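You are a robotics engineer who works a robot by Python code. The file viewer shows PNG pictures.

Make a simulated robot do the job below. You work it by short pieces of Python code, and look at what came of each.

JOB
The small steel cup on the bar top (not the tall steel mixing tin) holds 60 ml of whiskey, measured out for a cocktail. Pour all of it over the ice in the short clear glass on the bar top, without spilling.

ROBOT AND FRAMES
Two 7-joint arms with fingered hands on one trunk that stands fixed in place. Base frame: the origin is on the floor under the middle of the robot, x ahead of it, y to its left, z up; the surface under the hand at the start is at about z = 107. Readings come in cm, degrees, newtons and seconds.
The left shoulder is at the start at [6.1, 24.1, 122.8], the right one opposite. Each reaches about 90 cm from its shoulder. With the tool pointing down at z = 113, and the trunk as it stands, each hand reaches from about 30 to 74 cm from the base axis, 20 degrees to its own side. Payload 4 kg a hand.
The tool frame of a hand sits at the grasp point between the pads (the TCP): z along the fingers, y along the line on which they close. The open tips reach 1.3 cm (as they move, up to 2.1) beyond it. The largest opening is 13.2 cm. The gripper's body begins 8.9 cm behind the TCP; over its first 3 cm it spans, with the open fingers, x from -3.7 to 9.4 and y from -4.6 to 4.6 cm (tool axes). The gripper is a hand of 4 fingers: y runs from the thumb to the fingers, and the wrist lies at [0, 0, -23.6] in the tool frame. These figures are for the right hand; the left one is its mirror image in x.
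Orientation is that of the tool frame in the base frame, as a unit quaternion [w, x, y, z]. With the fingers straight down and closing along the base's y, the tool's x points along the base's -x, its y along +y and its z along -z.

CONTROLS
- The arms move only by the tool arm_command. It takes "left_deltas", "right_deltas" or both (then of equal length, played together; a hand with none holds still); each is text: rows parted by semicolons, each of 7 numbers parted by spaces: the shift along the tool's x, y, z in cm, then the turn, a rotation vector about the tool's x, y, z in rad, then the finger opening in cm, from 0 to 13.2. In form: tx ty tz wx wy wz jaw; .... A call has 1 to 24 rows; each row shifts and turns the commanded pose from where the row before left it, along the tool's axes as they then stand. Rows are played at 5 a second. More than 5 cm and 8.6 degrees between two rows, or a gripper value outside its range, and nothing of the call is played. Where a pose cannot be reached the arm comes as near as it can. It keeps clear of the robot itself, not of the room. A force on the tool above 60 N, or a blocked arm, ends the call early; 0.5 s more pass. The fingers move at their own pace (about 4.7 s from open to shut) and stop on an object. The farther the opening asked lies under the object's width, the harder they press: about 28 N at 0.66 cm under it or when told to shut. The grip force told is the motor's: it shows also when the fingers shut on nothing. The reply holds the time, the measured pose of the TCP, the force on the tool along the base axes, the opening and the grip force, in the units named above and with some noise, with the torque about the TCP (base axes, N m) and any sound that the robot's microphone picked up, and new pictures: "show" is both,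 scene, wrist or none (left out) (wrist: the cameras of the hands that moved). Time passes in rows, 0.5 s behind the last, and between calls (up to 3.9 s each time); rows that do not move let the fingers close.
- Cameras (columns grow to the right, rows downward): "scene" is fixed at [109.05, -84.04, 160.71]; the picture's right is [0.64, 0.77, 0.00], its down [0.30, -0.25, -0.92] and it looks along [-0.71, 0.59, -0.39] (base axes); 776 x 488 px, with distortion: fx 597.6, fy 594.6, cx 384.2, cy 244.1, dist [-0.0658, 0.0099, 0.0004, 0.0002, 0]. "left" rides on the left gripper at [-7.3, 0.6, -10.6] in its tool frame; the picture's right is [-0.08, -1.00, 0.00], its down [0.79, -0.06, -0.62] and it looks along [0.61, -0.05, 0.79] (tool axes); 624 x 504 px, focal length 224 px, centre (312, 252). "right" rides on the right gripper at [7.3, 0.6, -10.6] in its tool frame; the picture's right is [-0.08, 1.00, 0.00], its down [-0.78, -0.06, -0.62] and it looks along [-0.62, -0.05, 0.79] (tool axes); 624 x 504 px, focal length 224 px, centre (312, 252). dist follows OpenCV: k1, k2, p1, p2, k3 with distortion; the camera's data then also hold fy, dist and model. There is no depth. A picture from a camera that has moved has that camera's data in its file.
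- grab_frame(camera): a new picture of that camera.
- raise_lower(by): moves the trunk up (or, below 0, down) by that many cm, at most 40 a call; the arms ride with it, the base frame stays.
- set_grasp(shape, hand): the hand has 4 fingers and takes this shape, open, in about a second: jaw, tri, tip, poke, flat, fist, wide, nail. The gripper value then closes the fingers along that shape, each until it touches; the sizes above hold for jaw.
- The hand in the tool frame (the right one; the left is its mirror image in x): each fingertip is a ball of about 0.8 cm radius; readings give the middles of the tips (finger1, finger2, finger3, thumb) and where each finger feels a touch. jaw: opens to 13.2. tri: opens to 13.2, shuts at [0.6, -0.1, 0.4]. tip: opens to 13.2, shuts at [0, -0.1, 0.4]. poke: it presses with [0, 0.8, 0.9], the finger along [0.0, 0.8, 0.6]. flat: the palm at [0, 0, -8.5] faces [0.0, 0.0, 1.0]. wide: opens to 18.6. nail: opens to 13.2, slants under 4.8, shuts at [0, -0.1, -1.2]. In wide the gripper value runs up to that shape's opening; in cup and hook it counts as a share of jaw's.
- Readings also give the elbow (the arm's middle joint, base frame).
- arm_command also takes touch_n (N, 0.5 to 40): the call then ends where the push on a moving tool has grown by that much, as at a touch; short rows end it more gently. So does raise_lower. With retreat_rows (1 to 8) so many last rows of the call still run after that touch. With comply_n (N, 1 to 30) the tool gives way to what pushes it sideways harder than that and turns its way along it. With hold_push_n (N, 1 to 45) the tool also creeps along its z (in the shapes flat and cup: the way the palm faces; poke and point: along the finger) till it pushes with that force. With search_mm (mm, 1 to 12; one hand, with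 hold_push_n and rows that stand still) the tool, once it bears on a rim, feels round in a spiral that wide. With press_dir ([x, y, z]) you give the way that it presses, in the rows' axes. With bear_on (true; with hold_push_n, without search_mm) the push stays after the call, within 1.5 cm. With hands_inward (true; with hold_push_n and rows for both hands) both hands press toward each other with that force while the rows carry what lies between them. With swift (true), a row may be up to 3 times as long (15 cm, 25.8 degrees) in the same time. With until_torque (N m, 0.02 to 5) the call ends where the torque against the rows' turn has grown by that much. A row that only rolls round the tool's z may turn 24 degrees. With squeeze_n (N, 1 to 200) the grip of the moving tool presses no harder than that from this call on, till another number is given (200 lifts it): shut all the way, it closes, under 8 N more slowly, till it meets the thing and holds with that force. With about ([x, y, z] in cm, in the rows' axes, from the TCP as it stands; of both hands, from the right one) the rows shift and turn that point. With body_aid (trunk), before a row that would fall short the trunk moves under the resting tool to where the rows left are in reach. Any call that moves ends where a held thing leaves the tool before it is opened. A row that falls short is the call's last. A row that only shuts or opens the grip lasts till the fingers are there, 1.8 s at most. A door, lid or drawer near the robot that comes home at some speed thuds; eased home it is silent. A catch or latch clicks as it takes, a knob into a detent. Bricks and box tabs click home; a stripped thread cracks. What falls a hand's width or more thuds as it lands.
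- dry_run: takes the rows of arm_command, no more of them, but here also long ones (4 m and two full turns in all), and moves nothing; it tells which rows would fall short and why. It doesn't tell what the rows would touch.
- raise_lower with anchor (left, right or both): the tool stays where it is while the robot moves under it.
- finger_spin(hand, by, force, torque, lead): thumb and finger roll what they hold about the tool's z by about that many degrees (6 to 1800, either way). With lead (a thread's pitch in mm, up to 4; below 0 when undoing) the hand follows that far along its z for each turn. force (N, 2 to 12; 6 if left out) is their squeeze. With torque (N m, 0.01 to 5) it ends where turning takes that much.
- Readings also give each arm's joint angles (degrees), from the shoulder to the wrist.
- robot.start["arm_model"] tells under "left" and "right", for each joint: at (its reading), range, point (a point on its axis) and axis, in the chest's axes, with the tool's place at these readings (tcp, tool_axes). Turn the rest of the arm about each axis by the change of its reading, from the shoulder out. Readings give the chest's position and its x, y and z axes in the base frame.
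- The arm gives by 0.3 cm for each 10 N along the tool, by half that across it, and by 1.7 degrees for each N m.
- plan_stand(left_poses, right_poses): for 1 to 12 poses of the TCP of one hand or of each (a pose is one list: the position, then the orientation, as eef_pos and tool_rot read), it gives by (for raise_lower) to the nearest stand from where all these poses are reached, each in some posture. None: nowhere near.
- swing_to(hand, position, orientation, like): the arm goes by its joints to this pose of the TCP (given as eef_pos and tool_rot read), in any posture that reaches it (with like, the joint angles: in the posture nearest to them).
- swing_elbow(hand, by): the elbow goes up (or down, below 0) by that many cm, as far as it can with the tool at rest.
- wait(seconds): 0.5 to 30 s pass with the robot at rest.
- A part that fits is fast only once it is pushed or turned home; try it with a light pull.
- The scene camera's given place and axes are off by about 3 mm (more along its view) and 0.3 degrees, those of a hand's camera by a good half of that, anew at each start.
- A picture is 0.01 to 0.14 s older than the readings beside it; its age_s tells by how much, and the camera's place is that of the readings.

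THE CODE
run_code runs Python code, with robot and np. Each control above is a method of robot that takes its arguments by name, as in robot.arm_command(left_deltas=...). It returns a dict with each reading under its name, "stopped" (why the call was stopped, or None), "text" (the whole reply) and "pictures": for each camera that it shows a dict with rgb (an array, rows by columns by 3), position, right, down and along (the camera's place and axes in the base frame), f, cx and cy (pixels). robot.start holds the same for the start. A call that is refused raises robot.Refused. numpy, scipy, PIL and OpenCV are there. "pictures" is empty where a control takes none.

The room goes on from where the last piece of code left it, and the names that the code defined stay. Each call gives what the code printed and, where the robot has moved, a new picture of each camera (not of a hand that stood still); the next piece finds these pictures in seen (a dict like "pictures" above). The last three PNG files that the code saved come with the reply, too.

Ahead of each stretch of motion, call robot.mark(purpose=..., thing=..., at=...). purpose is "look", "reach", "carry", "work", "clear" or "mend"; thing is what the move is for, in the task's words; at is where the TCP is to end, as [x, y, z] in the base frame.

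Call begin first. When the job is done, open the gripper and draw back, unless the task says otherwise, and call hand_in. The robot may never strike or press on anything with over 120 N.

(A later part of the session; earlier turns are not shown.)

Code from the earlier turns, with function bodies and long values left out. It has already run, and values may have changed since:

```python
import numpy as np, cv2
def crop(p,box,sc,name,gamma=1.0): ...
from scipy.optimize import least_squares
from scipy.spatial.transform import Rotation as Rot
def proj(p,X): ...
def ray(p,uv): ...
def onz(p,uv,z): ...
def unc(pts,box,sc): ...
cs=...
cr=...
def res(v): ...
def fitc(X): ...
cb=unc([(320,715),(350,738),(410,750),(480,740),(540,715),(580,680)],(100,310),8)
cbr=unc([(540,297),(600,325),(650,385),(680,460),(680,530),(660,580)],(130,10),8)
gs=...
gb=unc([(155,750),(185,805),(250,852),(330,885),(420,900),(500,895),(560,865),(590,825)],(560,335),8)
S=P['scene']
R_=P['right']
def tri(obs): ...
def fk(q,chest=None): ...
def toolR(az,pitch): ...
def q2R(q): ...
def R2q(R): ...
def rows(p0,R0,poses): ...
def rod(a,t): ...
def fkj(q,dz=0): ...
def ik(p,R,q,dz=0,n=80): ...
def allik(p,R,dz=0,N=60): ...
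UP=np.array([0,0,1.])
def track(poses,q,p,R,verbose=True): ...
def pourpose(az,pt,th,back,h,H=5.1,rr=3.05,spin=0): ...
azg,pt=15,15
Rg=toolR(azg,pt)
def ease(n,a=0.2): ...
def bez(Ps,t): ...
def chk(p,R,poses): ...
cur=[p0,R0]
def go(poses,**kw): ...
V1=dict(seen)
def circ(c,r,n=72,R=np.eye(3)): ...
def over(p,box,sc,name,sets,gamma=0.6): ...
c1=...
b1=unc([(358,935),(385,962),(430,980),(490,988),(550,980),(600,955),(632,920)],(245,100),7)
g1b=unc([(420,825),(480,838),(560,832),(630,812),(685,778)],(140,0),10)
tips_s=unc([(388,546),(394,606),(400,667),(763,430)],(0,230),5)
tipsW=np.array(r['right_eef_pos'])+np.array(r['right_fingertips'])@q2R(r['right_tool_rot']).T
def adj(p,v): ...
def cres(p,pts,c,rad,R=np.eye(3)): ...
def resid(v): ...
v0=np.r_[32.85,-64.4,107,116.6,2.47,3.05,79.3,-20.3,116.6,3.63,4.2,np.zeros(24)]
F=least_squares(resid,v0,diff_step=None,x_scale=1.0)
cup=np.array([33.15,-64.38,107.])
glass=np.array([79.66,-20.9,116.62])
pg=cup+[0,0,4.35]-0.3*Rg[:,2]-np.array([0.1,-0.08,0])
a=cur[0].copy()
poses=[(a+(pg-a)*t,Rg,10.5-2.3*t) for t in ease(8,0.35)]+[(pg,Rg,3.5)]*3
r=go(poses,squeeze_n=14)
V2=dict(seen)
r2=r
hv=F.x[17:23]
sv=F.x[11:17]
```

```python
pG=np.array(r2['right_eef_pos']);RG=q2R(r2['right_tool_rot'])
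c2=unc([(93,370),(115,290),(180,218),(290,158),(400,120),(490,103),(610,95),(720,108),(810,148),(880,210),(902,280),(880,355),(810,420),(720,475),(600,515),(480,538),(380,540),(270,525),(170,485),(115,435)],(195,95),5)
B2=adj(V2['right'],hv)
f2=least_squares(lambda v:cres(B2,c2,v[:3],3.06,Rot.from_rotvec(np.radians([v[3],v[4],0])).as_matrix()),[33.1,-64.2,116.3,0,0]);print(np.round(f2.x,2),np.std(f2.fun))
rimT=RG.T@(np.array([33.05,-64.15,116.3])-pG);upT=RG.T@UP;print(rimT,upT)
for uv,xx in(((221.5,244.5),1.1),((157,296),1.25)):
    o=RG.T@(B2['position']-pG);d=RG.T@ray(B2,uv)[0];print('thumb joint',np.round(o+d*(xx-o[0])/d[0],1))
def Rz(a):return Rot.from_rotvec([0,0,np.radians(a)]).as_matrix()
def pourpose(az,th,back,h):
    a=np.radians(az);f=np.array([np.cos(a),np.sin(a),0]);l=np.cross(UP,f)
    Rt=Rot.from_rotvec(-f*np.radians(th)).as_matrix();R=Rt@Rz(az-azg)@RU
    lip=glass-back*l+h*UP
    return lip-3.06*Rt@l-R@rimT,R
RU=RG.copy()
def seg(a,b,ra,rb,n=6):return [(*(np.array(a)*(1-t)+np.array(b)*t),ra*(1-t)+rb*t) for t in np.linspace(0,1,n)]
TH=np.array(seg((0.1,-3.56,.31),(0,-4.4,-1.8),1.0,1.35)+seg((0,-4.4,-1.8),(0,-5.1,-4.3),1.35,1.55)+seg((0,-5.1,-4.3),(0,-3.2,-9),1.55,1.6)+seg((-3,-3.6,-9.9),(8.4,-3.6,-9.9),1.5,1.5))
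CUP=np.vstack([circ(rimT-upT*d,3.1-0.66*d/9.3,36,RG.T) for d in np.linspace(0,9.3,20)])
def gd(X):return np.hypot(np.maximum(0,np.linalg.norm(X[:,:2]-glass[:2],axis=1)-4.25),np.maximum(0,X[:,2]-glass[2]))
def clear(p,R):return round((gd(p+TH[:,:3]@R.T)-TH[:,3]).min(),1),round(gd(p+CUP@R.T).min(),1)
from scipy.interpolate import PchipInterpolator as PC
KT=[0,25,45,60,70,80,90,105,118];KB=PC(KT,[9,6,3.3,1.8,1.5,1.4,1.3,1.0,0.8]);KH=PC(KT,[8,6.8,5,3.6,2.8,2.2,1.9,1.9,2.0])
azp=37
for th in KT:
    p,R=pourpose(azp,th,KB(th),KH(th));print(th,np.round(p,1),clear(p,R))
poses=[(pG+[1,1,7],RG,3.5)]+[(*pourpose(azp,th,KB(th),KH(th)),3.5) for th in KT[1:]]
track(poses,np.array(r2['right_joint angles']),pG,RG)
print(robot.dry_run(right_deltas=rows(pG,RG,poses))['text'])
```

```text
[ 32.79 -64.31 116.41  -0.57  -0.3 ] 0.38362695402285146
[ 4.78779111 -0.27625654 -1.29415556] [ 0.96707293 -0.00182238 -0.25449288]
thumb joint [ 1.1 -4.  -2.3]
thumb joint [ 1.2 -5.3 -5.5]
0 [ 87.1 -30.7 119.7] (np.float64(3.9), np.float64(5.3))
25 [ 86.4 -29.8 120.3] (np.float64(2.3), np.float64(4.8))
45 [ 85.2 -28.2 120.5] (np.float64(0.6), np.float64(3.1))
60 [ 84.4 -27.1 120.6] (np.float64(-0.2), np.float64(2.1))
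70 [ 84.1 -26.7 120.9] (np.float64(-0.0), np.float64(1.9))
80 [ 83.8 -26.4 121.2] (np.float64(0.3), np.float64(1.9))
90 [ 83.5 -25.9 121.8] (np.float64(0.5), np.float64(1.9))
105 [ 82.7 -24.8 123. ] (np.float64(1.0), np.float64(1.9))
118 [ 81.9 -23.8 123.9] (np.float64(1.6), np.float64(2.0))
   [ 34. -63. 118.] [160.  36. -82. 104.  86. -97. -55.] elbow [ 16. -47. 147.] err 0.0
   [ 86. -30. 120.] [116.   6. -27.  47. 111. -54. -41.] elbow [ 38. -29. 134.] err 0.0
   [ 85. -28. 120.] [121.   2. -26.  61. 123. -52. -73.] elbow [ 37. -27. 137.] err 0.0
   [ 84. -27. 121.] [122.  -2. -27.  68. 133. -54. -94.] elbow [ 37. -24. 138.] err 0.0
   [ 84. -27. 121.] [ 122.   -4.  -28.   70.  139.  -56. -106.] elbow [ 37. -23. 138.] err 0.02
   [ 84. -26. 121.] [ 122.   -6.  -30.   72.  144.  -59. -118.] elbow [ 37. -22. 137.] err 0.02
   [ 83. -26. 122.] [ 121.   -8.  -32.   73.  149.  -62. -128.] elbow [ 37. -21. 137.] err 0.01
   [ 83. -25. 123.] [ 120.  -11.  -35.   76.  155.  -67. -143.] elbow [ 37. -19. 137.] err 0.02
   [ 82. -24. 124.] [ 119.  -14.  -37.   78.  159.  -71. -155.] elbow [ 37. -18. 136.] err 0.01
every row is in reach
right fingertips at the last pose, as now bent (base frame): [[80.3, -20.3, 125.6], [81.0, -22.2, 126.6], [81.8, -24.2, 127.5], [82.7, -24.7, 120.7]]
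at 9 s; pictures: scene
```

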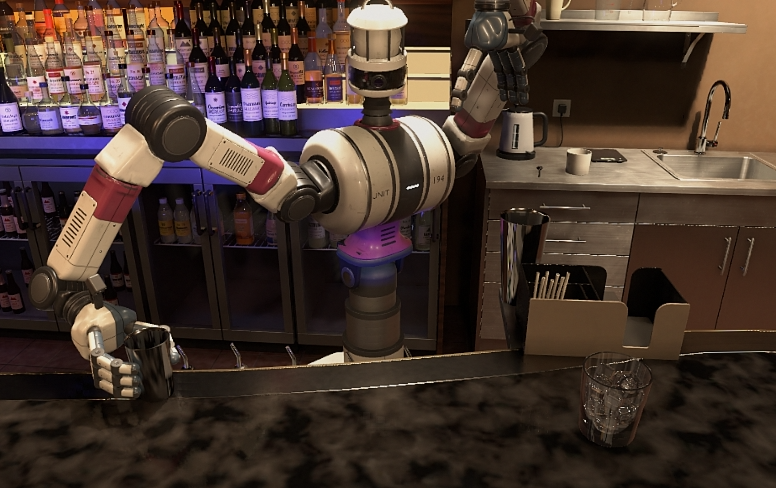

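```python
rimT=RG.T@(np.array([32.95,-64.2,116.35])-pG)
TH=np.array(seg((0.1,-3.56,.31),(0,-4.1,-2.3),1.0,1.35)+seg((0,-4.1,-2.3),(0,-5.3,-5.5),1.35,1.55)+seg((0,-5.3,-5.5),(0,-3.2,-10),1.55,1.6)+seg((-3,-3.6,-9.9),(4,-3.6,-9.9),1.5,1.5)+seg((4,0,-10.6),(8.4,0,-10.6),2,2))
def pourpose(az,th,back,h,spin=0):
    a=np.radians(az);f=np.array([np.cos(a),np.sin(a),0]);l=np.cross(UP,f)
    Rt=Rot.from_rotvec(-f*np.radians(th)).as_matrix();R=Rt@Rz(az+spin-azg)@RU
    lip=glass-back*l+h*UP
    return lip-3.06*Rt@l-R@rimT,R
KB=PC(KT,[9,6,3.3,1.8,1.5,1.4,1.3,1.0,0.8]);KH=PC(KT,[8,6.8,5.2,3.9,3.1,2.5,2.2,2.0,2.0])
for azp,sp in((37,0),(30,10),(25,15),(20,20),(15,25)):
    poses=[(pG+[1,1,7],RG,3.5)]+[(*pourpose(azp,th,KB(th),KH(th),sp),3.5) for th in KT[1:]]
    print(azp,sp,[tuple(map(float,clear(p,R))) for p,R,j in poses[1:]])
    track([poses[i] for i in(0,1,3,6,7,8)],np.array(r2['right_joint angles']),pG,RG)
    print(robot.dry_run(right_deltas=rows(pG,RG,poses))['text'].split('\n')[0])
```

```text
37 0 [(2.6, 4.8), (1.0, 3.3), (0.2, 2.4), (0.3, 2.2), (0.5, 2.1), (0.8, 2.1), (1.3, 2.0), (1.8, 2.0)]
   [ 34. -63. 118.] [160.  36. -82. 104.  86. -97. -55.] elbow [ 16. -47. 147.] err 0.0
   [ 86. -30. 120.] [116.   6. -27.  47. 111. -54. -41.] elbow [ 38. -29. 134.] err 0.0
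   [ 84. -27. 121.] [122.  -2. -27.  67. 133. -54. -94.] elbow [ 37. -24. 138.] err 0.0
   [ 84. -26. 122.] [ 121.   -8.  -32.   73.  149.  -62. -128.] elbow [ 37. -21. 137.] err 0.02
   [ 83. -25. 123.] [ 120.  -11.  -35.   76.  155.  -67. -143.] elbow [ 37. -19. 137.] err 0.02
   [ 82. -24. 124.] [ 119.  -14.  -37.   78.  159.  -71. -155.] elbow [ 37. -18. 136.] err 0.01
every row is in reach
30 10 [(3.1, 4.8), (1.6, 3.2), (0.9, 2.4), (0.9, 2.2), (1.1, 2.1), (1.4, 2.1), (1.9, 1.9), (2.4, 2.0)]
   [ 34. -63. 118.] [160.  36. -82. 104.  86. -97. -55.] elbow [ 16. -47. 147.] err 0.0
   [ 85. -30. 120.] [116.   7. -30.  46. 106. -57. -36.] elbow [ 38. -30. 134.] err 0.01
   [ 84. -28. 121.] [125.  -5. -31.  69. 124. -49. -85.] elbow [ 36. -23. 139.] err 0.0
   [ 83. -26. 122.] [ 125.  -15.  -37.   78.  145.  -51. -121.] elbow [ 36. -17. 139.] err 0.0
   [ 82. -25. 123.] [ 124.  -20.  -41.   82.  155.  -54. -137.] elbow [ 35. -14. 138.] err 0.0
   [ 82. -24. 124.] [ 124.  -23.  -41.   85.  162.  -56. -153.] elbow [ 35. -13. 138.] err 0.0
every row is in reach
25 15 [(3.2, 4.7), (1.8, 3.2), (1.1, 2.3), (1.1, 2.1), (1.3, 2.1), (1.6, 2.1), (2.2, 1.9), (2.8, 1.9)]
   [ 34. -63. 118.] [160.  36. -82. 104.  86. -97. -55.] elbow [ 16. -47. 147.] err 0.0
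   [ 85. -31. 120.] [118.   6. -31.  49. 105. -57. -35.] elbow [ 38. -29. 135.] err 0.0
   [ 83. -28. 121.] [127.  -8. -33.  70. 121. -46. -79.] elbow [ 36. -21. 140.] err 0.0
   [ 83. -27. 122.] [ 126.  -20.  -41.   80.  143.  -45. -114.] elbow [ 35. -14. 139.] err 0.0
   [ 82. -25. 123.] [ 127.  -23.  -39.   84.  154.  -44. -136.] elbow [ 34. -12. 139.] err 0.0
   [ 81. -24. 124.] [ 130.  -23.  -33.   87.  163.  -44. -160.] elbow [ 33. -12. 140.] err 0.0
right hand would fall short: row 9 (row 9: the arm would meet the robot's body; short by 1.4 cm and 13.0 degrees; another posture of the arm reaches the last pose; with body_aid the robot looks for a place from which the rows are in reach)
20 20 [(3.3, 4.7), (1.9, 3.2), (1.2, 2.3), (1.2, 2.1), (1.5, 2.1), (1.8, 2.1), (2.4, 1.9), (3.1, 1.9)]
   [ 34. -63. 118.] [160.  36. -82. 104.  86. -97. -55.] elbow [ 16. -47. 147.] err 0.0
   [ 84. -31. 120.] [120.   5. -33.  52. 104. -58. -34.] elbow [ 37. -29. 136.] err 0.0
   [ 83. -28. 121.] [128. -10. -36.  71. 116. -44. -72.] elbow [ 35. -20. 141.] err 0.0
   [ 82. -27. 122.] [ 127.  -23.  -42.   81.  136.  -38. -106.] elbow [ 34. -13. 140.] err 0.01
   [ 82. -26. 123.] [ 132.  -23.  -33.   84.  152.  -32. -138.] elbow [ 33. -12. 141.] err 0.0
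   [ 81. -24. 124.] [ 134.  -23.  -28.   87.  164.  -31. -164.] elbow [ 32. -12. 142.] err 0.54
right hand would fall short: row 8, 9 (row 8: the arm would meet the robot's body; short by 1.2 cm and 10.0 degrees; another posture of the arm reaches the last pose; with body_aid the robot looks for a place from which the rows are in reach)
15 25 [(3.4, 4.7), (2.0, 3.2), (1.3, 2.3), (1.3, 2.1), (1.6, 2.1), (1.9, 2.1), (2.6, 1.9), (3.3, 1.9)]
   [ 34. -63. 118.] [160.  36. -82. 104.  86. -97. -55.] elbow [ 16. -47. 147.] err 0.0
   [ 83. -32. 120.] [121.   4. -34.  54. 103. -58. -32.] elbow [ 37. -28. 137.] err 0.0
   [ 82. -28. 121.] [128. -13. -39.  71. 109. -43. -63.] elbow [ 35. -18. 141.] err 0.0
   [ 82. -27. 122.] [131. -23. -38.  80. 125. -28. -97.] elbow [ 33. -12. 141.] err 0.0
   [ 81. -26. 123.] [ 135.  -23.  -29.   83.  149.  -19. -137.] elbow [ 32. -12. 143.] err 0.02
   [ 81. -24. 124.] [ 137.  -23.  -25.   84.  164.  -18. -165.] elbow [ 31. -12. 143.] err 1.28
right hand would fall short: row 8, 9 (row 8: the arm would meet the robot's body; short by 1.5 cm and 14.0 degrees; another posture of the arm reaches the last pose; with body_aid the robot looks for a place from which the rows are in reach)
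at 9 s; pictures: scene
```

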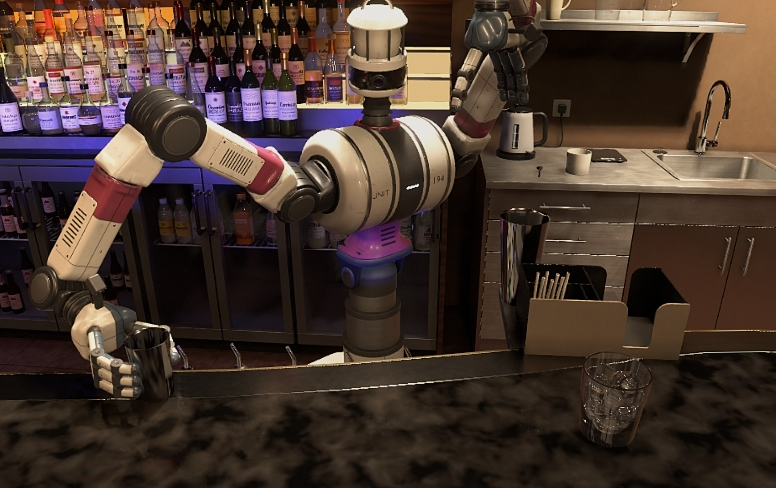

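```python
azp=32;KS=PC([0,90,105,118],[10,10,8,5])
pe,Re=pourpose(azp,15,7.2,7.3,10)
carry=[]
for t in ease(24,0.3):
    p=bez([pG,pG+[0,0,10],pG+[22,12,10],pe+[-8,-9,0.5],pe],t)
    u=np.clip((t-0.08)/0.92,0,1);u=u*u*(3-2*u);k=np.clip((t-0.7)/0.3,0,1)**2
    R=pourpose((azg-10)+(azp-azg+10)*u,15*k,0,0,10)[1]
    carry.append((p,R,3.5))
print(chk(pG,RG,carry),min(clear(p,R) for p,R,j in carry));print(np.round([p for p,R,j in carry],1))
d=robot.dry_run(right_deltas=rows(pG,RG,carry));print(d['text'])
if d['text'].startswith('every') and chk(pG,RG,carry)[0]<5:
    robot.mark(purpose='carry',thing='small steel cup',at=[float(v) for v in pe])
    cur=[pG.copy(),RG.copy()]
    r=go(carry)
```

```text
[5.  2.8] (np.float64(3.6), np.float64(5.1))
[[ 33.2 -64.4 111.5]
 [ 33.2 -64.4 112. ]
 [ 33.3 -64.3 112.8]
 [ 33.7 -64.1 113.7]
 [ 34.5 -63.7 114.9]
 [ 35.8 -62.9 116.1]
 [ 37.9 -61.8 117.3]
 [ 40.7 -60.2 118.3]
 [ 44.1 -58.4 119.1]
 [ 47.8 -56.3 119.7]
 [ 51.8 -54.  120.1]
 [ 56.  -51.6 120.4]
 [ 60.2 -49.1 120.5]
 [ 64.5 -46.5 120.6]
 [ 68.7 -43.9 120.6]
 [ 72.7 -41.3 120.5]
 [ 76.4 -38.7 120.4]
 [ 79.5 -36.5 120.3]
 [ 81.8 -34.6 120.2]
 [ 83.5 -33.2 120.1]
 [ 84.7 -32.1 120. ]
 [ 85.4 -31.3 120. ]
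 [ 85.9 -30.8 119.9]
 [ 86.  -30.7 119.9]]
every row is in reach
right fingertips at the last pose, as now bent (base frame): [[88.0, -31.4, 122.7], [87.9, -32.3, 120.6], [87.7, -33.1, 118.4], [83.5, -27.7, 119.0]]
at 9 s; pictures: scene
```

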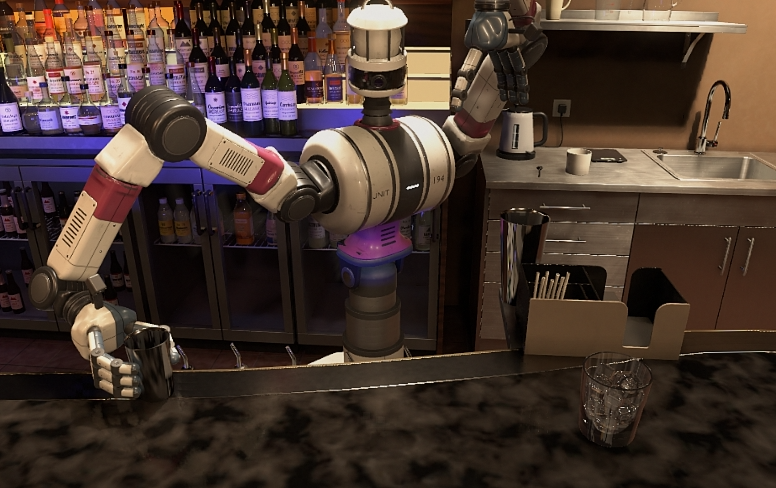

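```python
pe,Re=pourpose(azp,20,6.6,7.0,10)
carry=[]
for t in ease(24,0.2):
    p=bez([pG,pG+[0,0,10],pG+[22,12,10],pe+[-8,-9,0.5],pe],t)
    u=np.clip((t-0.08)/0.92,0,1);u=u*u*(3-2*u);k=np.clip((t-0.65)/0.35,0,1)**2
    carry.append((p,pourpose((azg-10)+(azp-azg+10)*u,20*k,0,0,10)[1],3.5))
print(chk(pG,RG,carry),min(clear(p,R) for p,R,j in carry))
d=robot.dry_run(right_deltas=rows(pG,RG,carry));print(d['text'])
if d['text'].startswith('every') and chk(pG,RG,carry)[0]<5:
    robot.mark(purpose='carry',thing='small steel cup',at=[float(v) for v in pe])
    cur=[pG.copy(),RG.copy()]
    r=go(carry)
```

```text
[4.37 3.9 ] (np.float64(3.3), np.float64(4.9))
every row is in reach
right fingertips at the last pose, as now bent (base frame): [[87.8, -31.0, 123.0], [87.7, -32.0, 120.9], [87.6, -33.0, 118.8], [83.4, -27.5, 118.8]]
clock: 14.2
right_eef_pos: [85.37, -30.41, 120.0]
right_tool_rot: [-0.08, 0.709, 0.381, 0.588]
right_contact_force: [0.1, 0.0, -1.7]
right_wrist_torque: [0.0, 0.02, -0.03]
right_opening: 4.85
right_grasp_force: 14.1
right_shape: jaw
right_fingertips: [[2.23, 3.0, 0.46], [-0.03, 3.06, 0.47], [-2.25, 2.93, 0.49], [0.1, -3.56, 0.31]]
right_touch: [[2.32, 2.45, 0.38], [0.02, 2.38, 0.45], [-2.32, 2.28, 0.53], [0.14, -2.99, 0.35]]
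right_joint angles: [113.6, 9.0, -29.4, 39.2, 103.5, -59.7, -27.8]
right_elbow: [38.26, -30.73, 132.5]
right joints allow a turn about the tool's z of: [200.0, -150.0]
trunk travel left (down, up): [-24.0, 11.1]
chest position: [4.11, 0.14, 122.73]
chest axes: [[0.9991, 0.0, -0.0417], [0.0, 1.0, -0.0001], [0.0417, 0.0001, 0.9991]]
stopped None err [-0.48  0.06 -0.03] [ 0.02  0.05 -0.05]
at 14 s; pictures: scene, right
```

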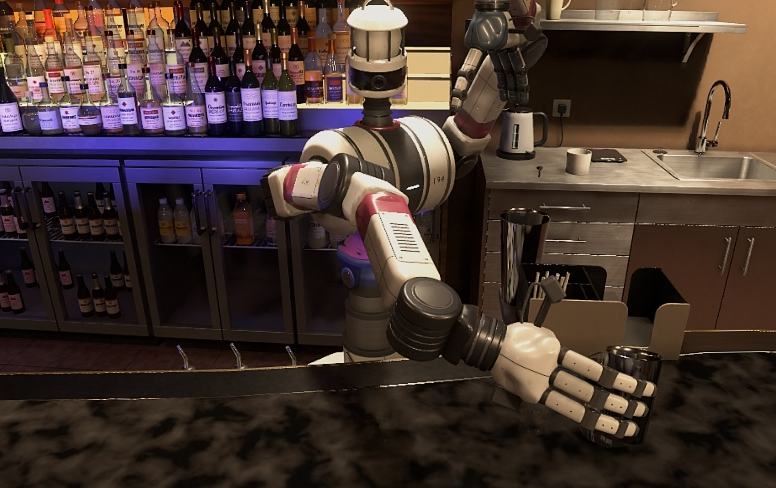

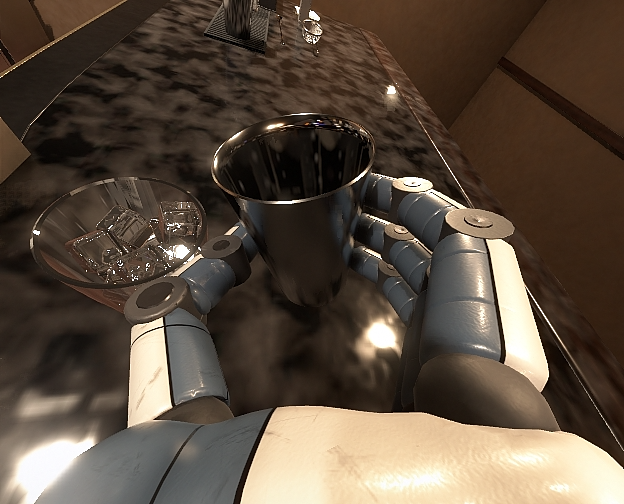

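```python
V3=dict(seen);r3=r
over(adj(V3['right'],hv),(15,160,225,325),6,'a.png',[circ(glass,4.19,48),circ([*glass[:2],107],3.6,24)])
```

```text
at 14 s; pictures: a.png
```

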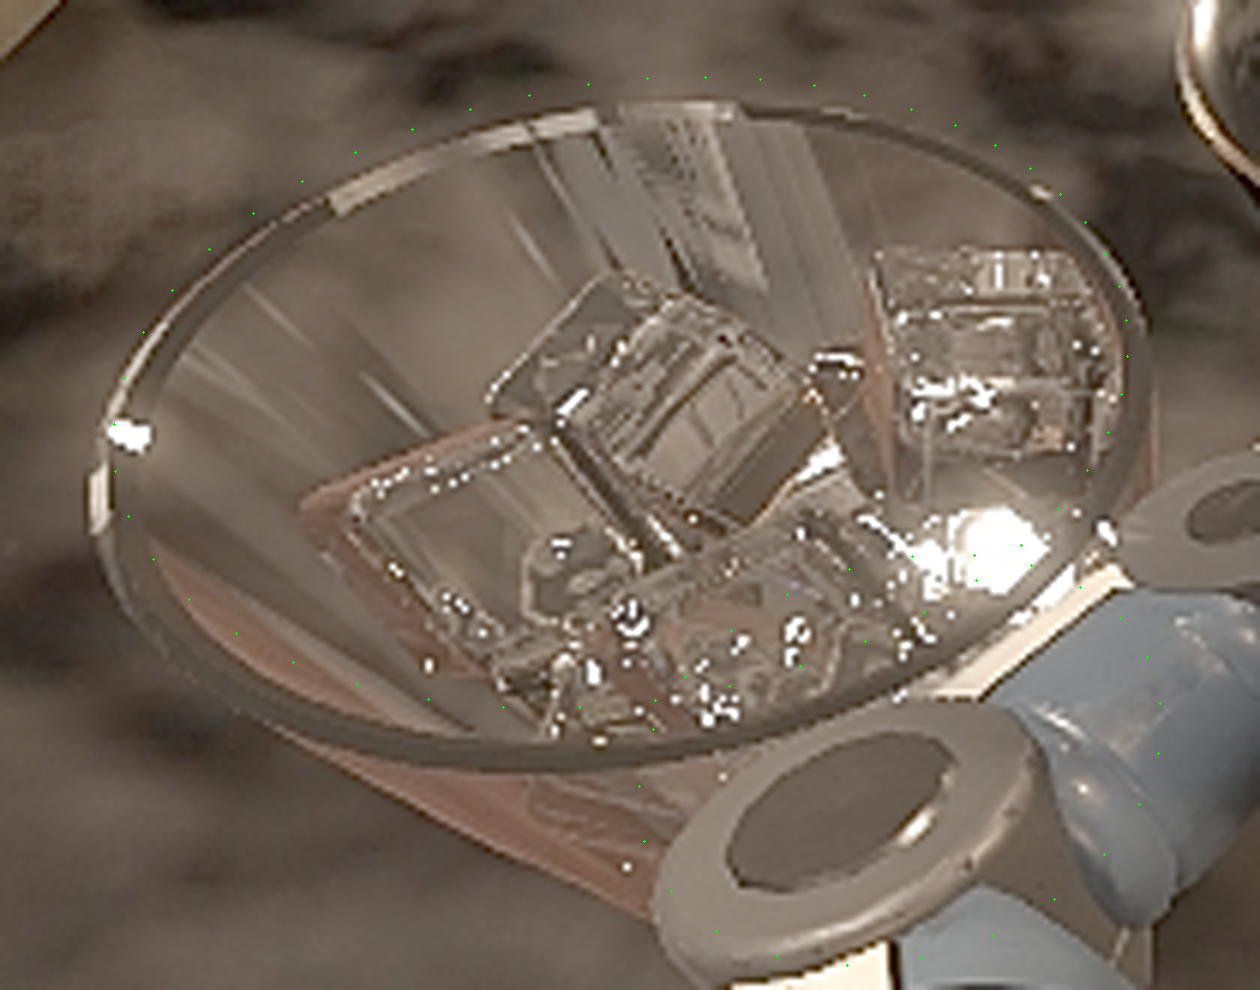

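```python
g3=unc([(98,500),(120,410),(165,330),(240,258),(340,198),(450,152),(570,122),(690,110),(810,118),(930,143),(1035,195),(1105,270),(1137,370),(1125,470),(1075,550),(1000,620),(900,682),(780,727),(650,752),(520,757),(400,745),(280,708),(180,648),(118,575)],(15,160),6)
for B3 in(V3['right'],adj(V3['right'],hv)):
    for rr in(4.1,4.19):
        f3=least_squares(lambda v:cres(B3,g3,v,rr),glass);print(rr,np.round(f3.x,2),np.std(f3.fun))
p3=np.array(r3['right_eef_pos']);R3=q2R(r3['right_tool_rot'])
for V,rr_ in((V2,r2),(V3,r3)):
    print('cam in tool',q2R(rr_['right_tool_rot']).T@(V['right']['position']-np.array(rr_['right_eef_pos'])))
f2=least_squares(lambda v:cres(B3,c2,v[:3],3.06,R3@RG.T),p3+R3@rimT);print('rim in tool',R3.T@(f2.x-p3),rimT,np.std(f2.fun))
for i in range(3):
    g=robot.grab_frame(camera='right');print(g['pictures']['right']['position'],g.get('right_eef_pos'))
over(adj(V3['right'],hv),(195,95,405,325),5,'a.png',[circ(p3+R3@rimT,3.06,48,R3@RG.T)])
```

```text
4.1 [ 79.28 -21.42 117.13] 0.603575729890727
4.19 [ 79.31 -21.16 116.85] 0.6035757294407754
4.1 [ 79.4  -21.69 116.94] 0.6189532404055571
4.19 [ 79.44 -21.43 116.66] 0.6189532399732027
cam in tool [  7.28953411   0.52115655 -10.81145634]
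cam in tool [  7.4602564    0.40614473 -10.44626349]
rim in tool [ 5.00526689 -0.28844972 -1.25239364] [ 4.80833538 -0.2534433  -1.41271984] 0.6207306395691035
[ 77.69 -33.23 129.9 ] None
[ 77.69 -33.23 129.9 ] None
[ 77.69 -33.23 129.9 ] None
at 14 s; pictures: a.png
```

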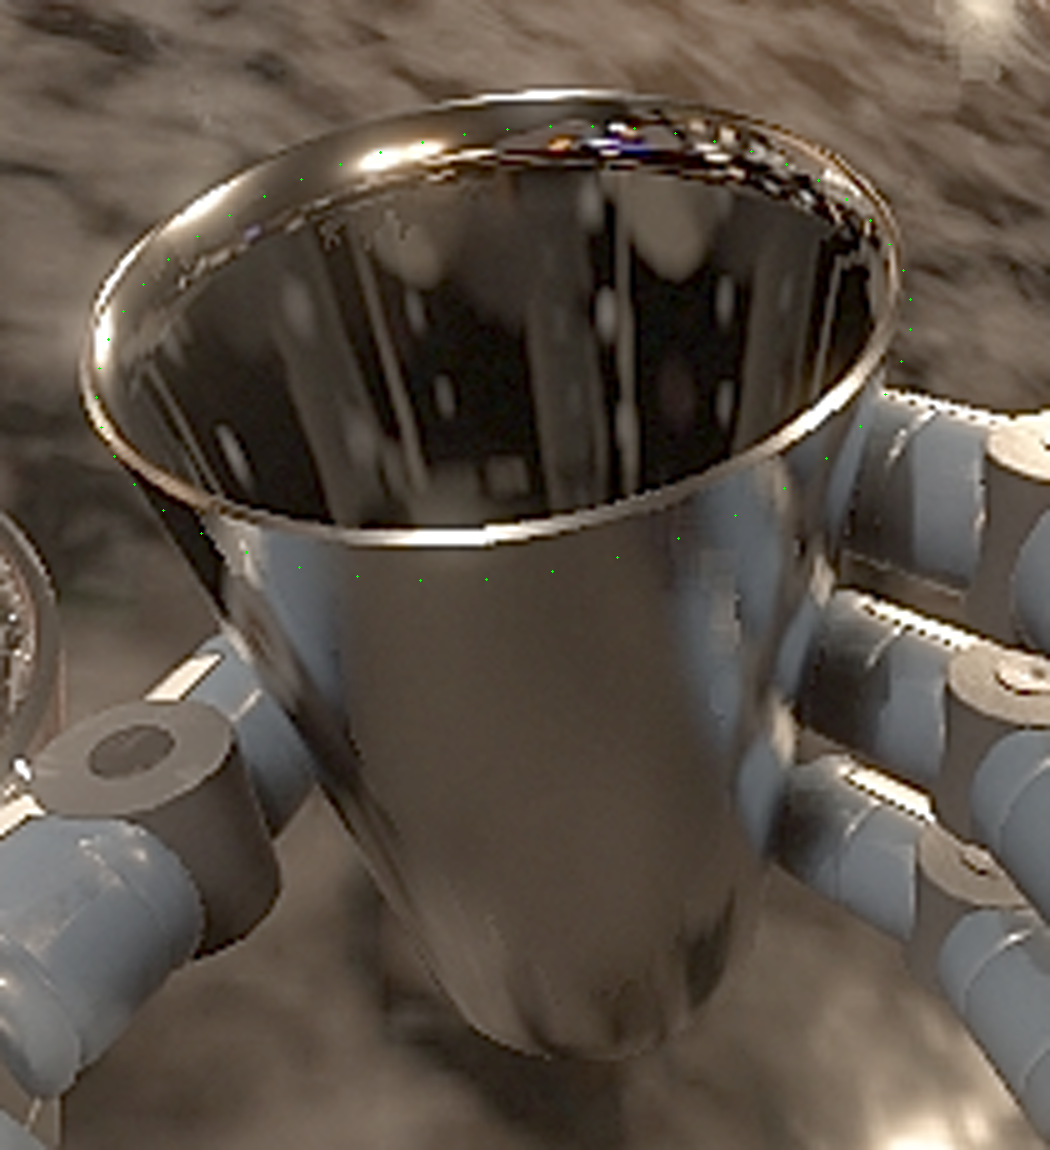

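```python
camT=np.array([7.3,0.6,-10.6])
def tcp_of(V,r):
    R=q2R(r['right_tool_rot']);return V['right']['position']-R@camT,R
pGt,_=tcp_of(V2,r2);p3t,_=tcp_of(V3,r3);print(pGt,p3t,p3t-pGt,pe-pG)
rimT=R3.T@(f2.x-p3t);print(rimT)
CUP=np.vstack([circ(rimT-upT*d,3.1-0.66*d/9.3,36,RG.T) for d in np.linspace(0,9.3,20)])
glass=np.array([79.4,-21.4,116.75])
G=np.mgrid[-3:3:.06,-3:3:.06,0:9.1:.06].reshape(3,-1).T;G=G[np.hypot(G[:,0],G[:,1])<2.33+0.65*G[:,2]/9.1]
print([(th,round(((G-[2.98,0,9.1])@[-np.sin(np.radians(th)),0,np.cos(np.radians(th))]<0).sum()*.06**3)) for th in(0,50,55,60,65,70,75,80,85)])
KT=[20,35,50,60,70,80,90,105,118];KB=PC(KT,[6.2,4.3,2.5,1.6,1.4,1.3,1.2,0.9,0.7]);KH=PC(KT,[7.0,6.0,4.8,3.9,3.1,2.5,2.1,2.0,2.0])
def PP(th):return pourpose(azp,th,float(KB(th)),float(KH(th)),float(KS(th)))
d0=p3t-PP(20)[0];print('offset',d0)
tilt1=[(PP(20+32*t)[0]+d0*(1-t),PP(20+32*t)[1],3.5) for t in ease(8,0.3)]
ths=np.r_[54,57,np.linspace(60,90,16),93,97,102,107,112,115]
tilt2=[(*PP(th),3.5) for th in ths]
print(chk(p3t,R3,tilt1+tilt2),[float(clear(p,R)[0]) for p,R,j in tilt1+tilt2])
d=robot.dry_run(right_deltas=rows(p3t,R3,tilt1[1::2]+tilt2[1::2]));print(d['text'])
if d['text'].startswith('every'):
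    robot.mark(purpose='work',thing='pour the whiskey from the small steel cup over the ice in the short clear glass',at=[float(v) for v in tilt2[-1][0]])
    cur=[p3t.copy(),R3.copy()]
    r=go(tilt1)
```

```text
[ 32.92961838 -64.37654985 111.38383654] [ 85.3687543  -30.11707982 120.03306226] [52.43913592 34.25947003  8.64922572] [52.70133128 33.9348846   8.69282714]
[ 4.84501048 -0.09459445 -1.40613016]
[(0, 203), (50, 115), (55, 101), (60, 82), (65, 62), (70, 42), (75, 24), (80, 10), (85, 1)]
offset [ 0.09591966  0.41829655 -0.0456269 ]
[0.59 5.71] [2.5, 2.3, 2.0, 1.7, 1.4, 1.1, 1.0, 0.9, 0.8, 0.7, 0.6, 0.6, 0.6, 0.6, 0.7, 0.7, 0.8, 0.8, 0.8, 0.9, 0.9, 1.0, 1.0, 1.1, 1.1, 1.2, 1.3, 1.4, 1.6, 1.7, 1.9, 1.9]
every row is in reach
right fingertips at the last pose, as now bent (base frame): [[81.1, -21.5, 125.5], [81.7, -23.5, 126.5], [82.3, -25.5, 127.4], [82.5, -26.2, 120.5]]
clock: 16.1
right_eef_pos: [83.88, -28.27, 120.83]
right_tool_rot: [0.144, 0.612, 0.518, 0.58]
right_contact_force: [-0.3, -0.4, -1.2]
right_wrist_torque: [-0.01, 0.01, 0.0]
right_opening: 4.87
right_grasp_force: 14.1
right_shape: jaw
right_fingertips: [[2.23, 3.0, 0.46], [0.05, 2.85, 0.5], [-2.25, 2.93, 0.49], [-0.03, -3.72, 0.29]]
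right_touch: [[2.34, 2.41, 0.35], [0.03, 2.45, 0.41], [-2.27, 2.37, 0.49], [0.16, -2.98, 0.43]]
right_joint angles: [123.9, -0.6, -29.6, 63.0, 115.9, -51.7, -73.0]
right_elbow: [36.69, -25.13, 138.58]
right joints allow a turn about the tool's z of: [250.0, -130.0]
trunk travel left (down, up): [-24.0, 11.1]
chest position: [4.07, 0.06, 122.98]
chest axes: [[0.9992, 0.0, -0.0408], [0.0, 1.0, -0.0001], [0.0408, 0.0001, 0.9992]]
stopped None err [ 0.03 -0.    0.1 ] [-0.13 -0.08  0.31]
at 16 s; pictures: scene, right
```

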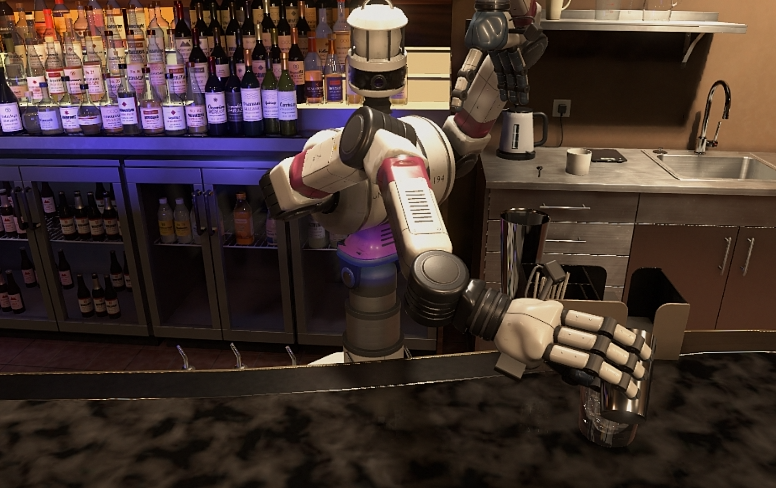

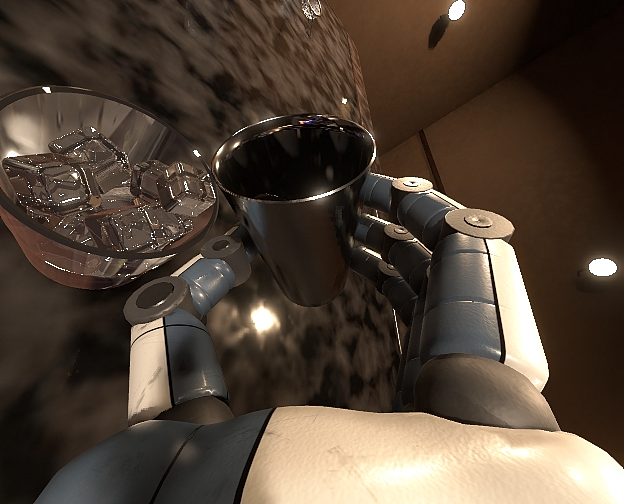

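```python
V4=dict(seen);r4=r;p4,R4=tcp_of(V4,r4);print(p4-cur[0])
rim=circ(p4+R4@rimT,3.06,72,R4@RG.T);lip=rim[rim[:,2].argmin()];print('lip rel',lip-glass)
over(adj(V4['right'],hv),(0,70,390,330),3,'a.png',[circ(glass,4.19,48),rim[::2],np.array([lip-[0,0,k] for k in np.linspace(0,lip[2]-glass[2],10)])])
over(adj(V4['scene'],sv),(480,250,700,460),5,'b.png',[circ(glass,4.19,48),circ([*glass[:2],107.1],3.6,48),rim[::2]])
```

```text
[0.06045944 0.0622862  0.10132123]
lip rel [ 1.24486207 -1.89274858  4.71034218]
at 16 s; pictures: a.png, b.png
```

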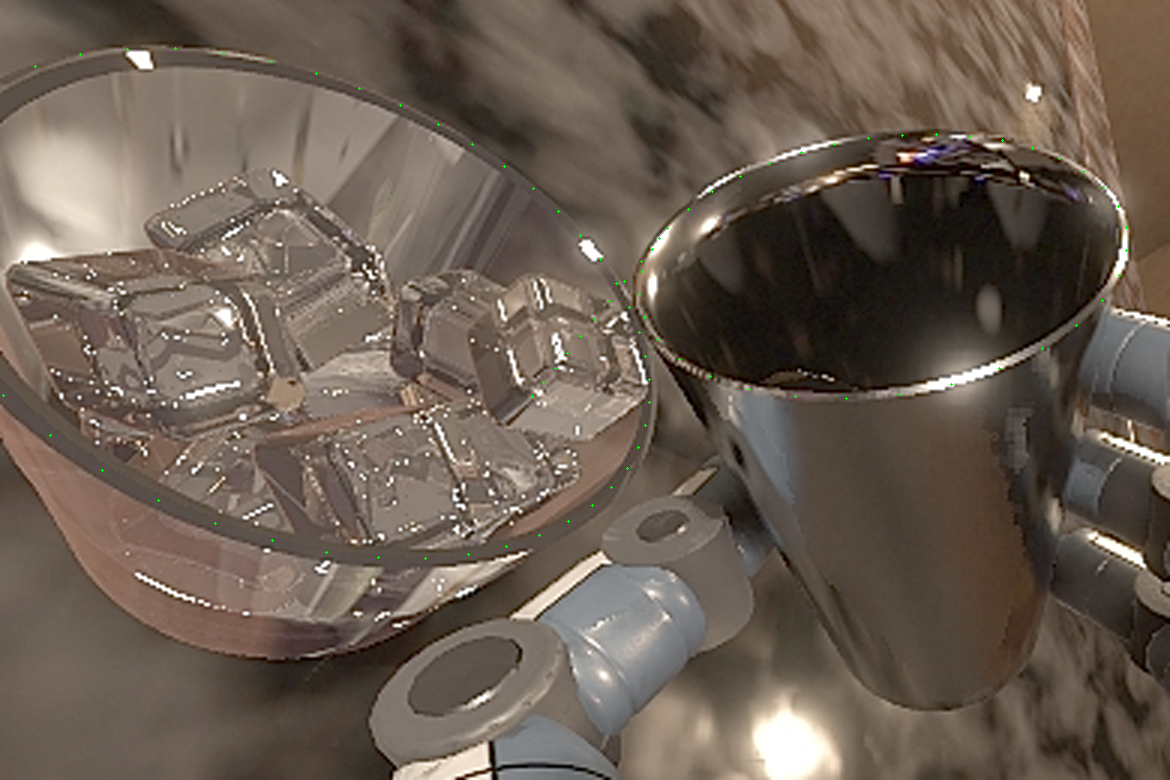

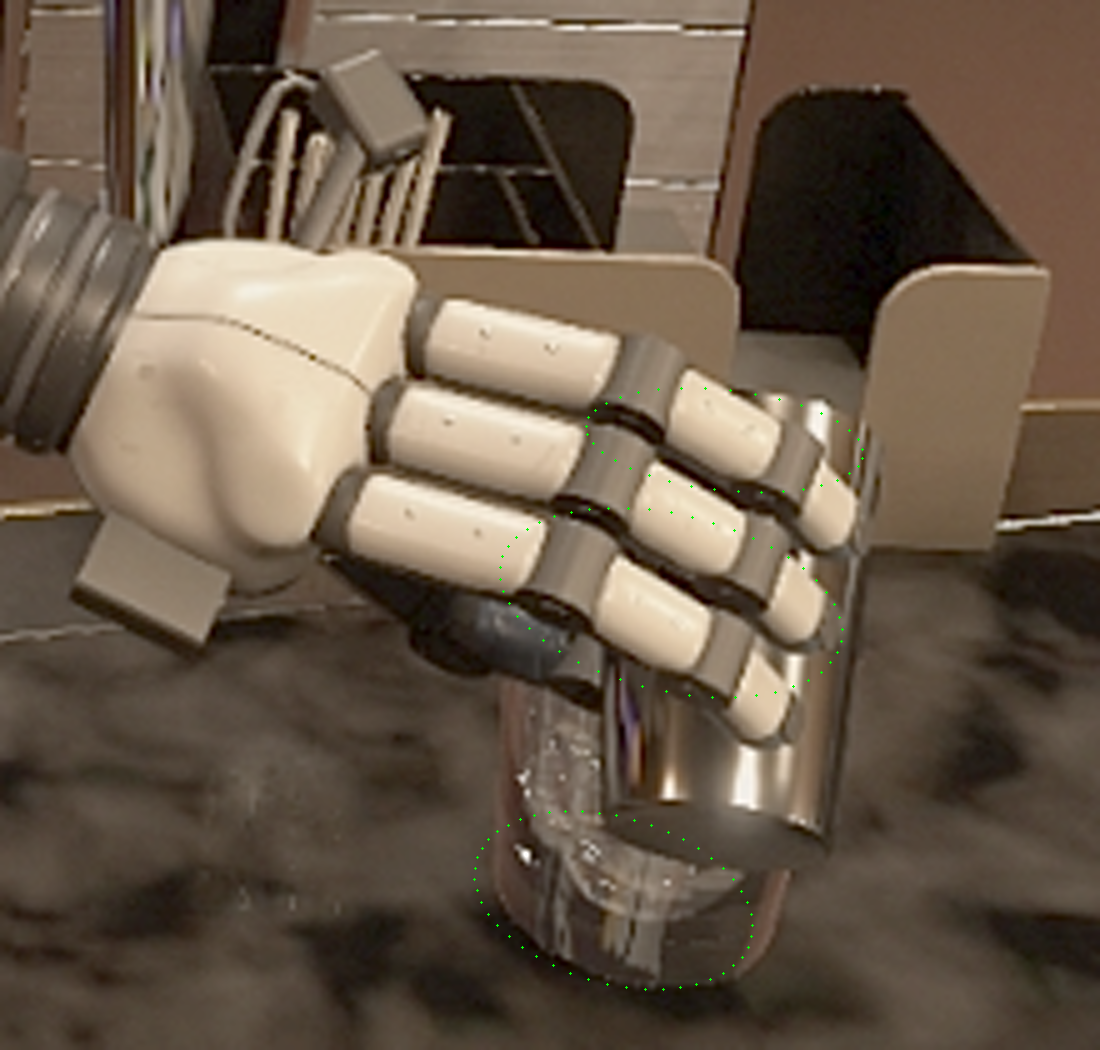

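```python
d=robot.dry_run(right_deltas=rows(cur[0],cur[1],tilt2));print(d['text'])
if d['text'].startswith('every'):
    r=go(tilt2,show='both')
    crop(r['pictures']['right'],(0,0,420,330),3,'a.png',0.7)
```

```text
every row is in reach
right fingertips at the last pose, as now bent (base frame): [[81.2, -21.4, 125.5], [81.8, -23.5, 126.4], [82.3, -25.5, 127.4], [82.5, -26.2, 120.4]]
clock: 22.0
right_eef_pos: [81.68, -24.84, 123.67]
right_tool_rot: [0.545, 0.282, 0.639, 0.463]
right_contact_force: [0.3, -0.7, -0.4]
right_wrist_torque: [0.02, -0.03, 0.05]
right_opening: 4.87
right_grasp_force: 13.7
right_shape: jaw
right_fingertips: [[2.23, 3.0, 0.46], [0.05, 2.85, 0.5], [-2.25, 2.93, 0.49], [-0.03, -3.72, 0.29]]
right_touch: [[2.31, 2.34, 0.43], [0.06, 2.4, 0.41], [-2.29, 2.3, 0.52], [0.09, -3.0, 0.37]]
right_joint angles: [126.7, -12.8, -29.9, 83.0, 156.4, -59.8, -159.1]
right_elbow: [35.6, -17.83, 139.77]
right joints allow a turn about the tool's z of: [360.0, -10.0]
trunk travel left (down, up): [-24.0, 11.1]
chest position: [4.09, 0.06, 122.97]
chest axes: [[0.9992, 0.0, -0.041], [0.0, 1.0, -0.0001], [0.041, 0.0001, 0.9992]]
stopped None err [ 0.05 -0.13 -0.05] [-0.37 -0.18  0.22]
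at 22 s; pictures: scene, right, a.png
```

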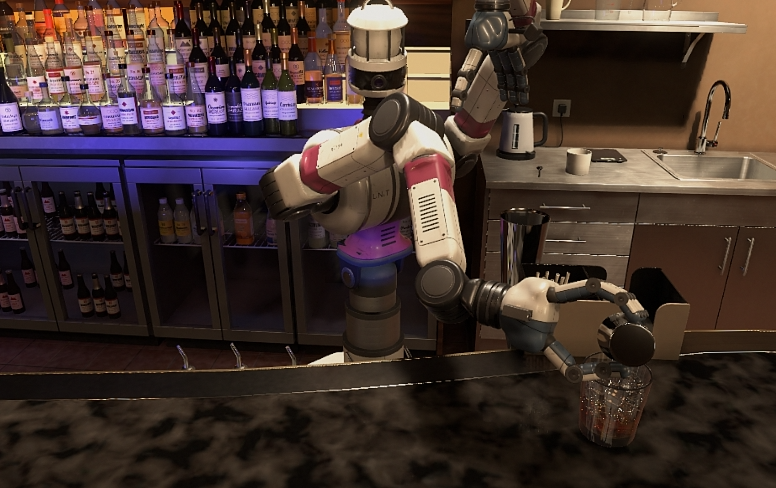

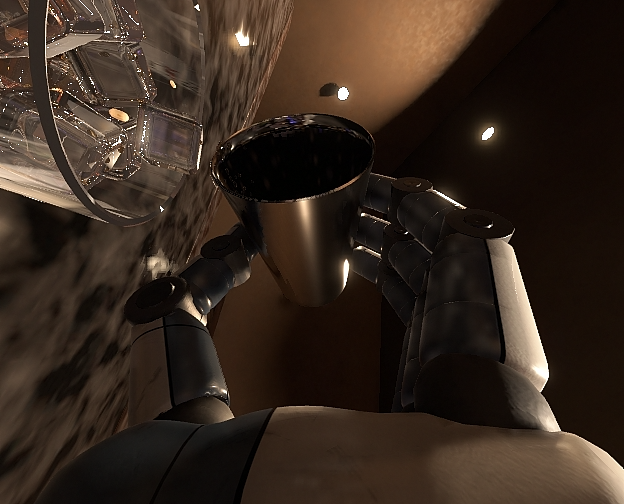

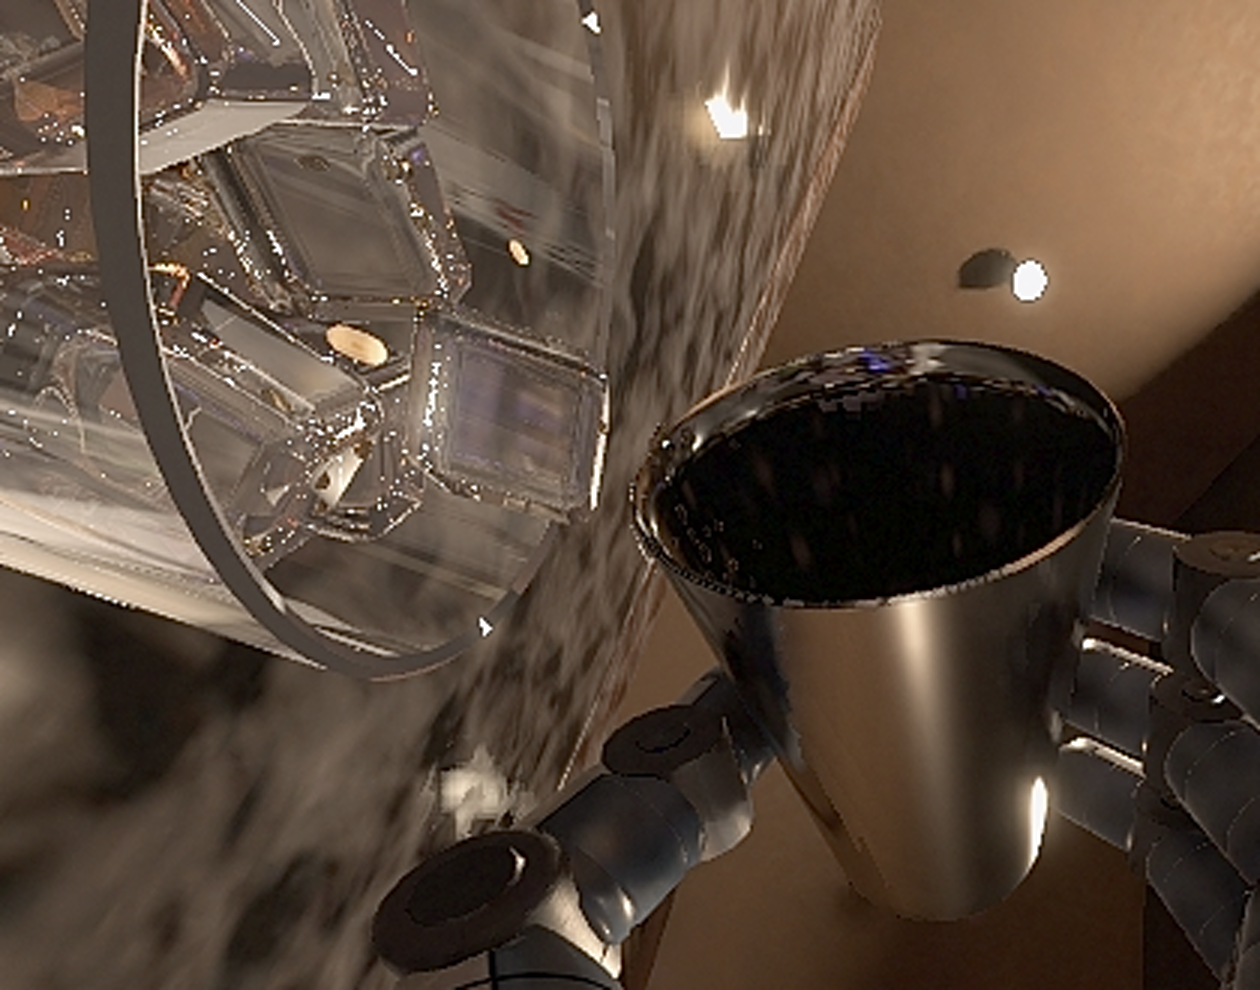

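```python
V5=dict(seen)
back=[(*PP(115),3.5)]*7
for t in ease(16,0.2):
    p,R=PP(115-95*t);back.append((p+UP*1.2*min(1,t*3),R,3.5))
print(chk(cur[0],cur[1],back),min(clear(p,R) for p,R,j in back))
d=robot.dry_run(right_deltas=rows(cur[0],cur[1],back));print(d['text'])
if d['text'].startswith('every'):
    robot.mark(purpose='work',thing='drain and right the small steel cup',at=[float(v) for v in back[-1][0]])
    r=go(back)
crop(V5['scene'],(520,300,720,480),5,'a.png',0.6)
```

```text
[0.72 7.49] (np.float64(1.5), np.float64(3.3))
every row is in reach
right fingertips at the last pose, as now bent (base frame): [[87.7, -31.4, 124.2], [87.6, -32.3, 122.1], [87.6, -33.4, 120.1], [83.2, -27.9, 120.0]]
clock: 30.9
right_eef_pos: [85.37, -30.72, 121.28]
right_tool_rot: [-0.081, 0.707, 0.386, 0.587]
right_contact_force: [0.1, 0.3, -1.7]
right_wrist_torque: [0.0, 0.0, 0.0]
right_opening: 4.87
right_grasp_force: 13.7
right_shape: jaw
right_fingertips: [[2.23, 3.0, 0.46], [0.05, 2.85, 0.5], [-2.25, 2.93, 0.49], [-0.03, -3.72, 0.29]]
right_touch: [[2.27, 2.4, 0.45], [-0.01, 2.42, 0.37], [-2.34, 2.3, 0.47], [0.05, -2.99, 0.49]]
right_joint angles: [115.2, 13.0, -18.6, 37.0, 90.6, -56.4, -26.2]
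right_elbow: [37.88, -33.09, 133.14]
right joints allow a turn about the tool's z of: [190.0, -140.0]
trunk travel left (down, up): [-24.0, 11.1]
chest position: [4.08, 0.04, 122.97]
chest axes: [[0.9992, 0.0, -0.0409], [0.0, 1.0, 0.0001], [0.0409, -0.0001, 0.9992]]
stopped None err [ 0.1  -0.18  0.  ] [-0.26 -0.01  0.52]
at 31 s; pictures: scene, right, a.png
```

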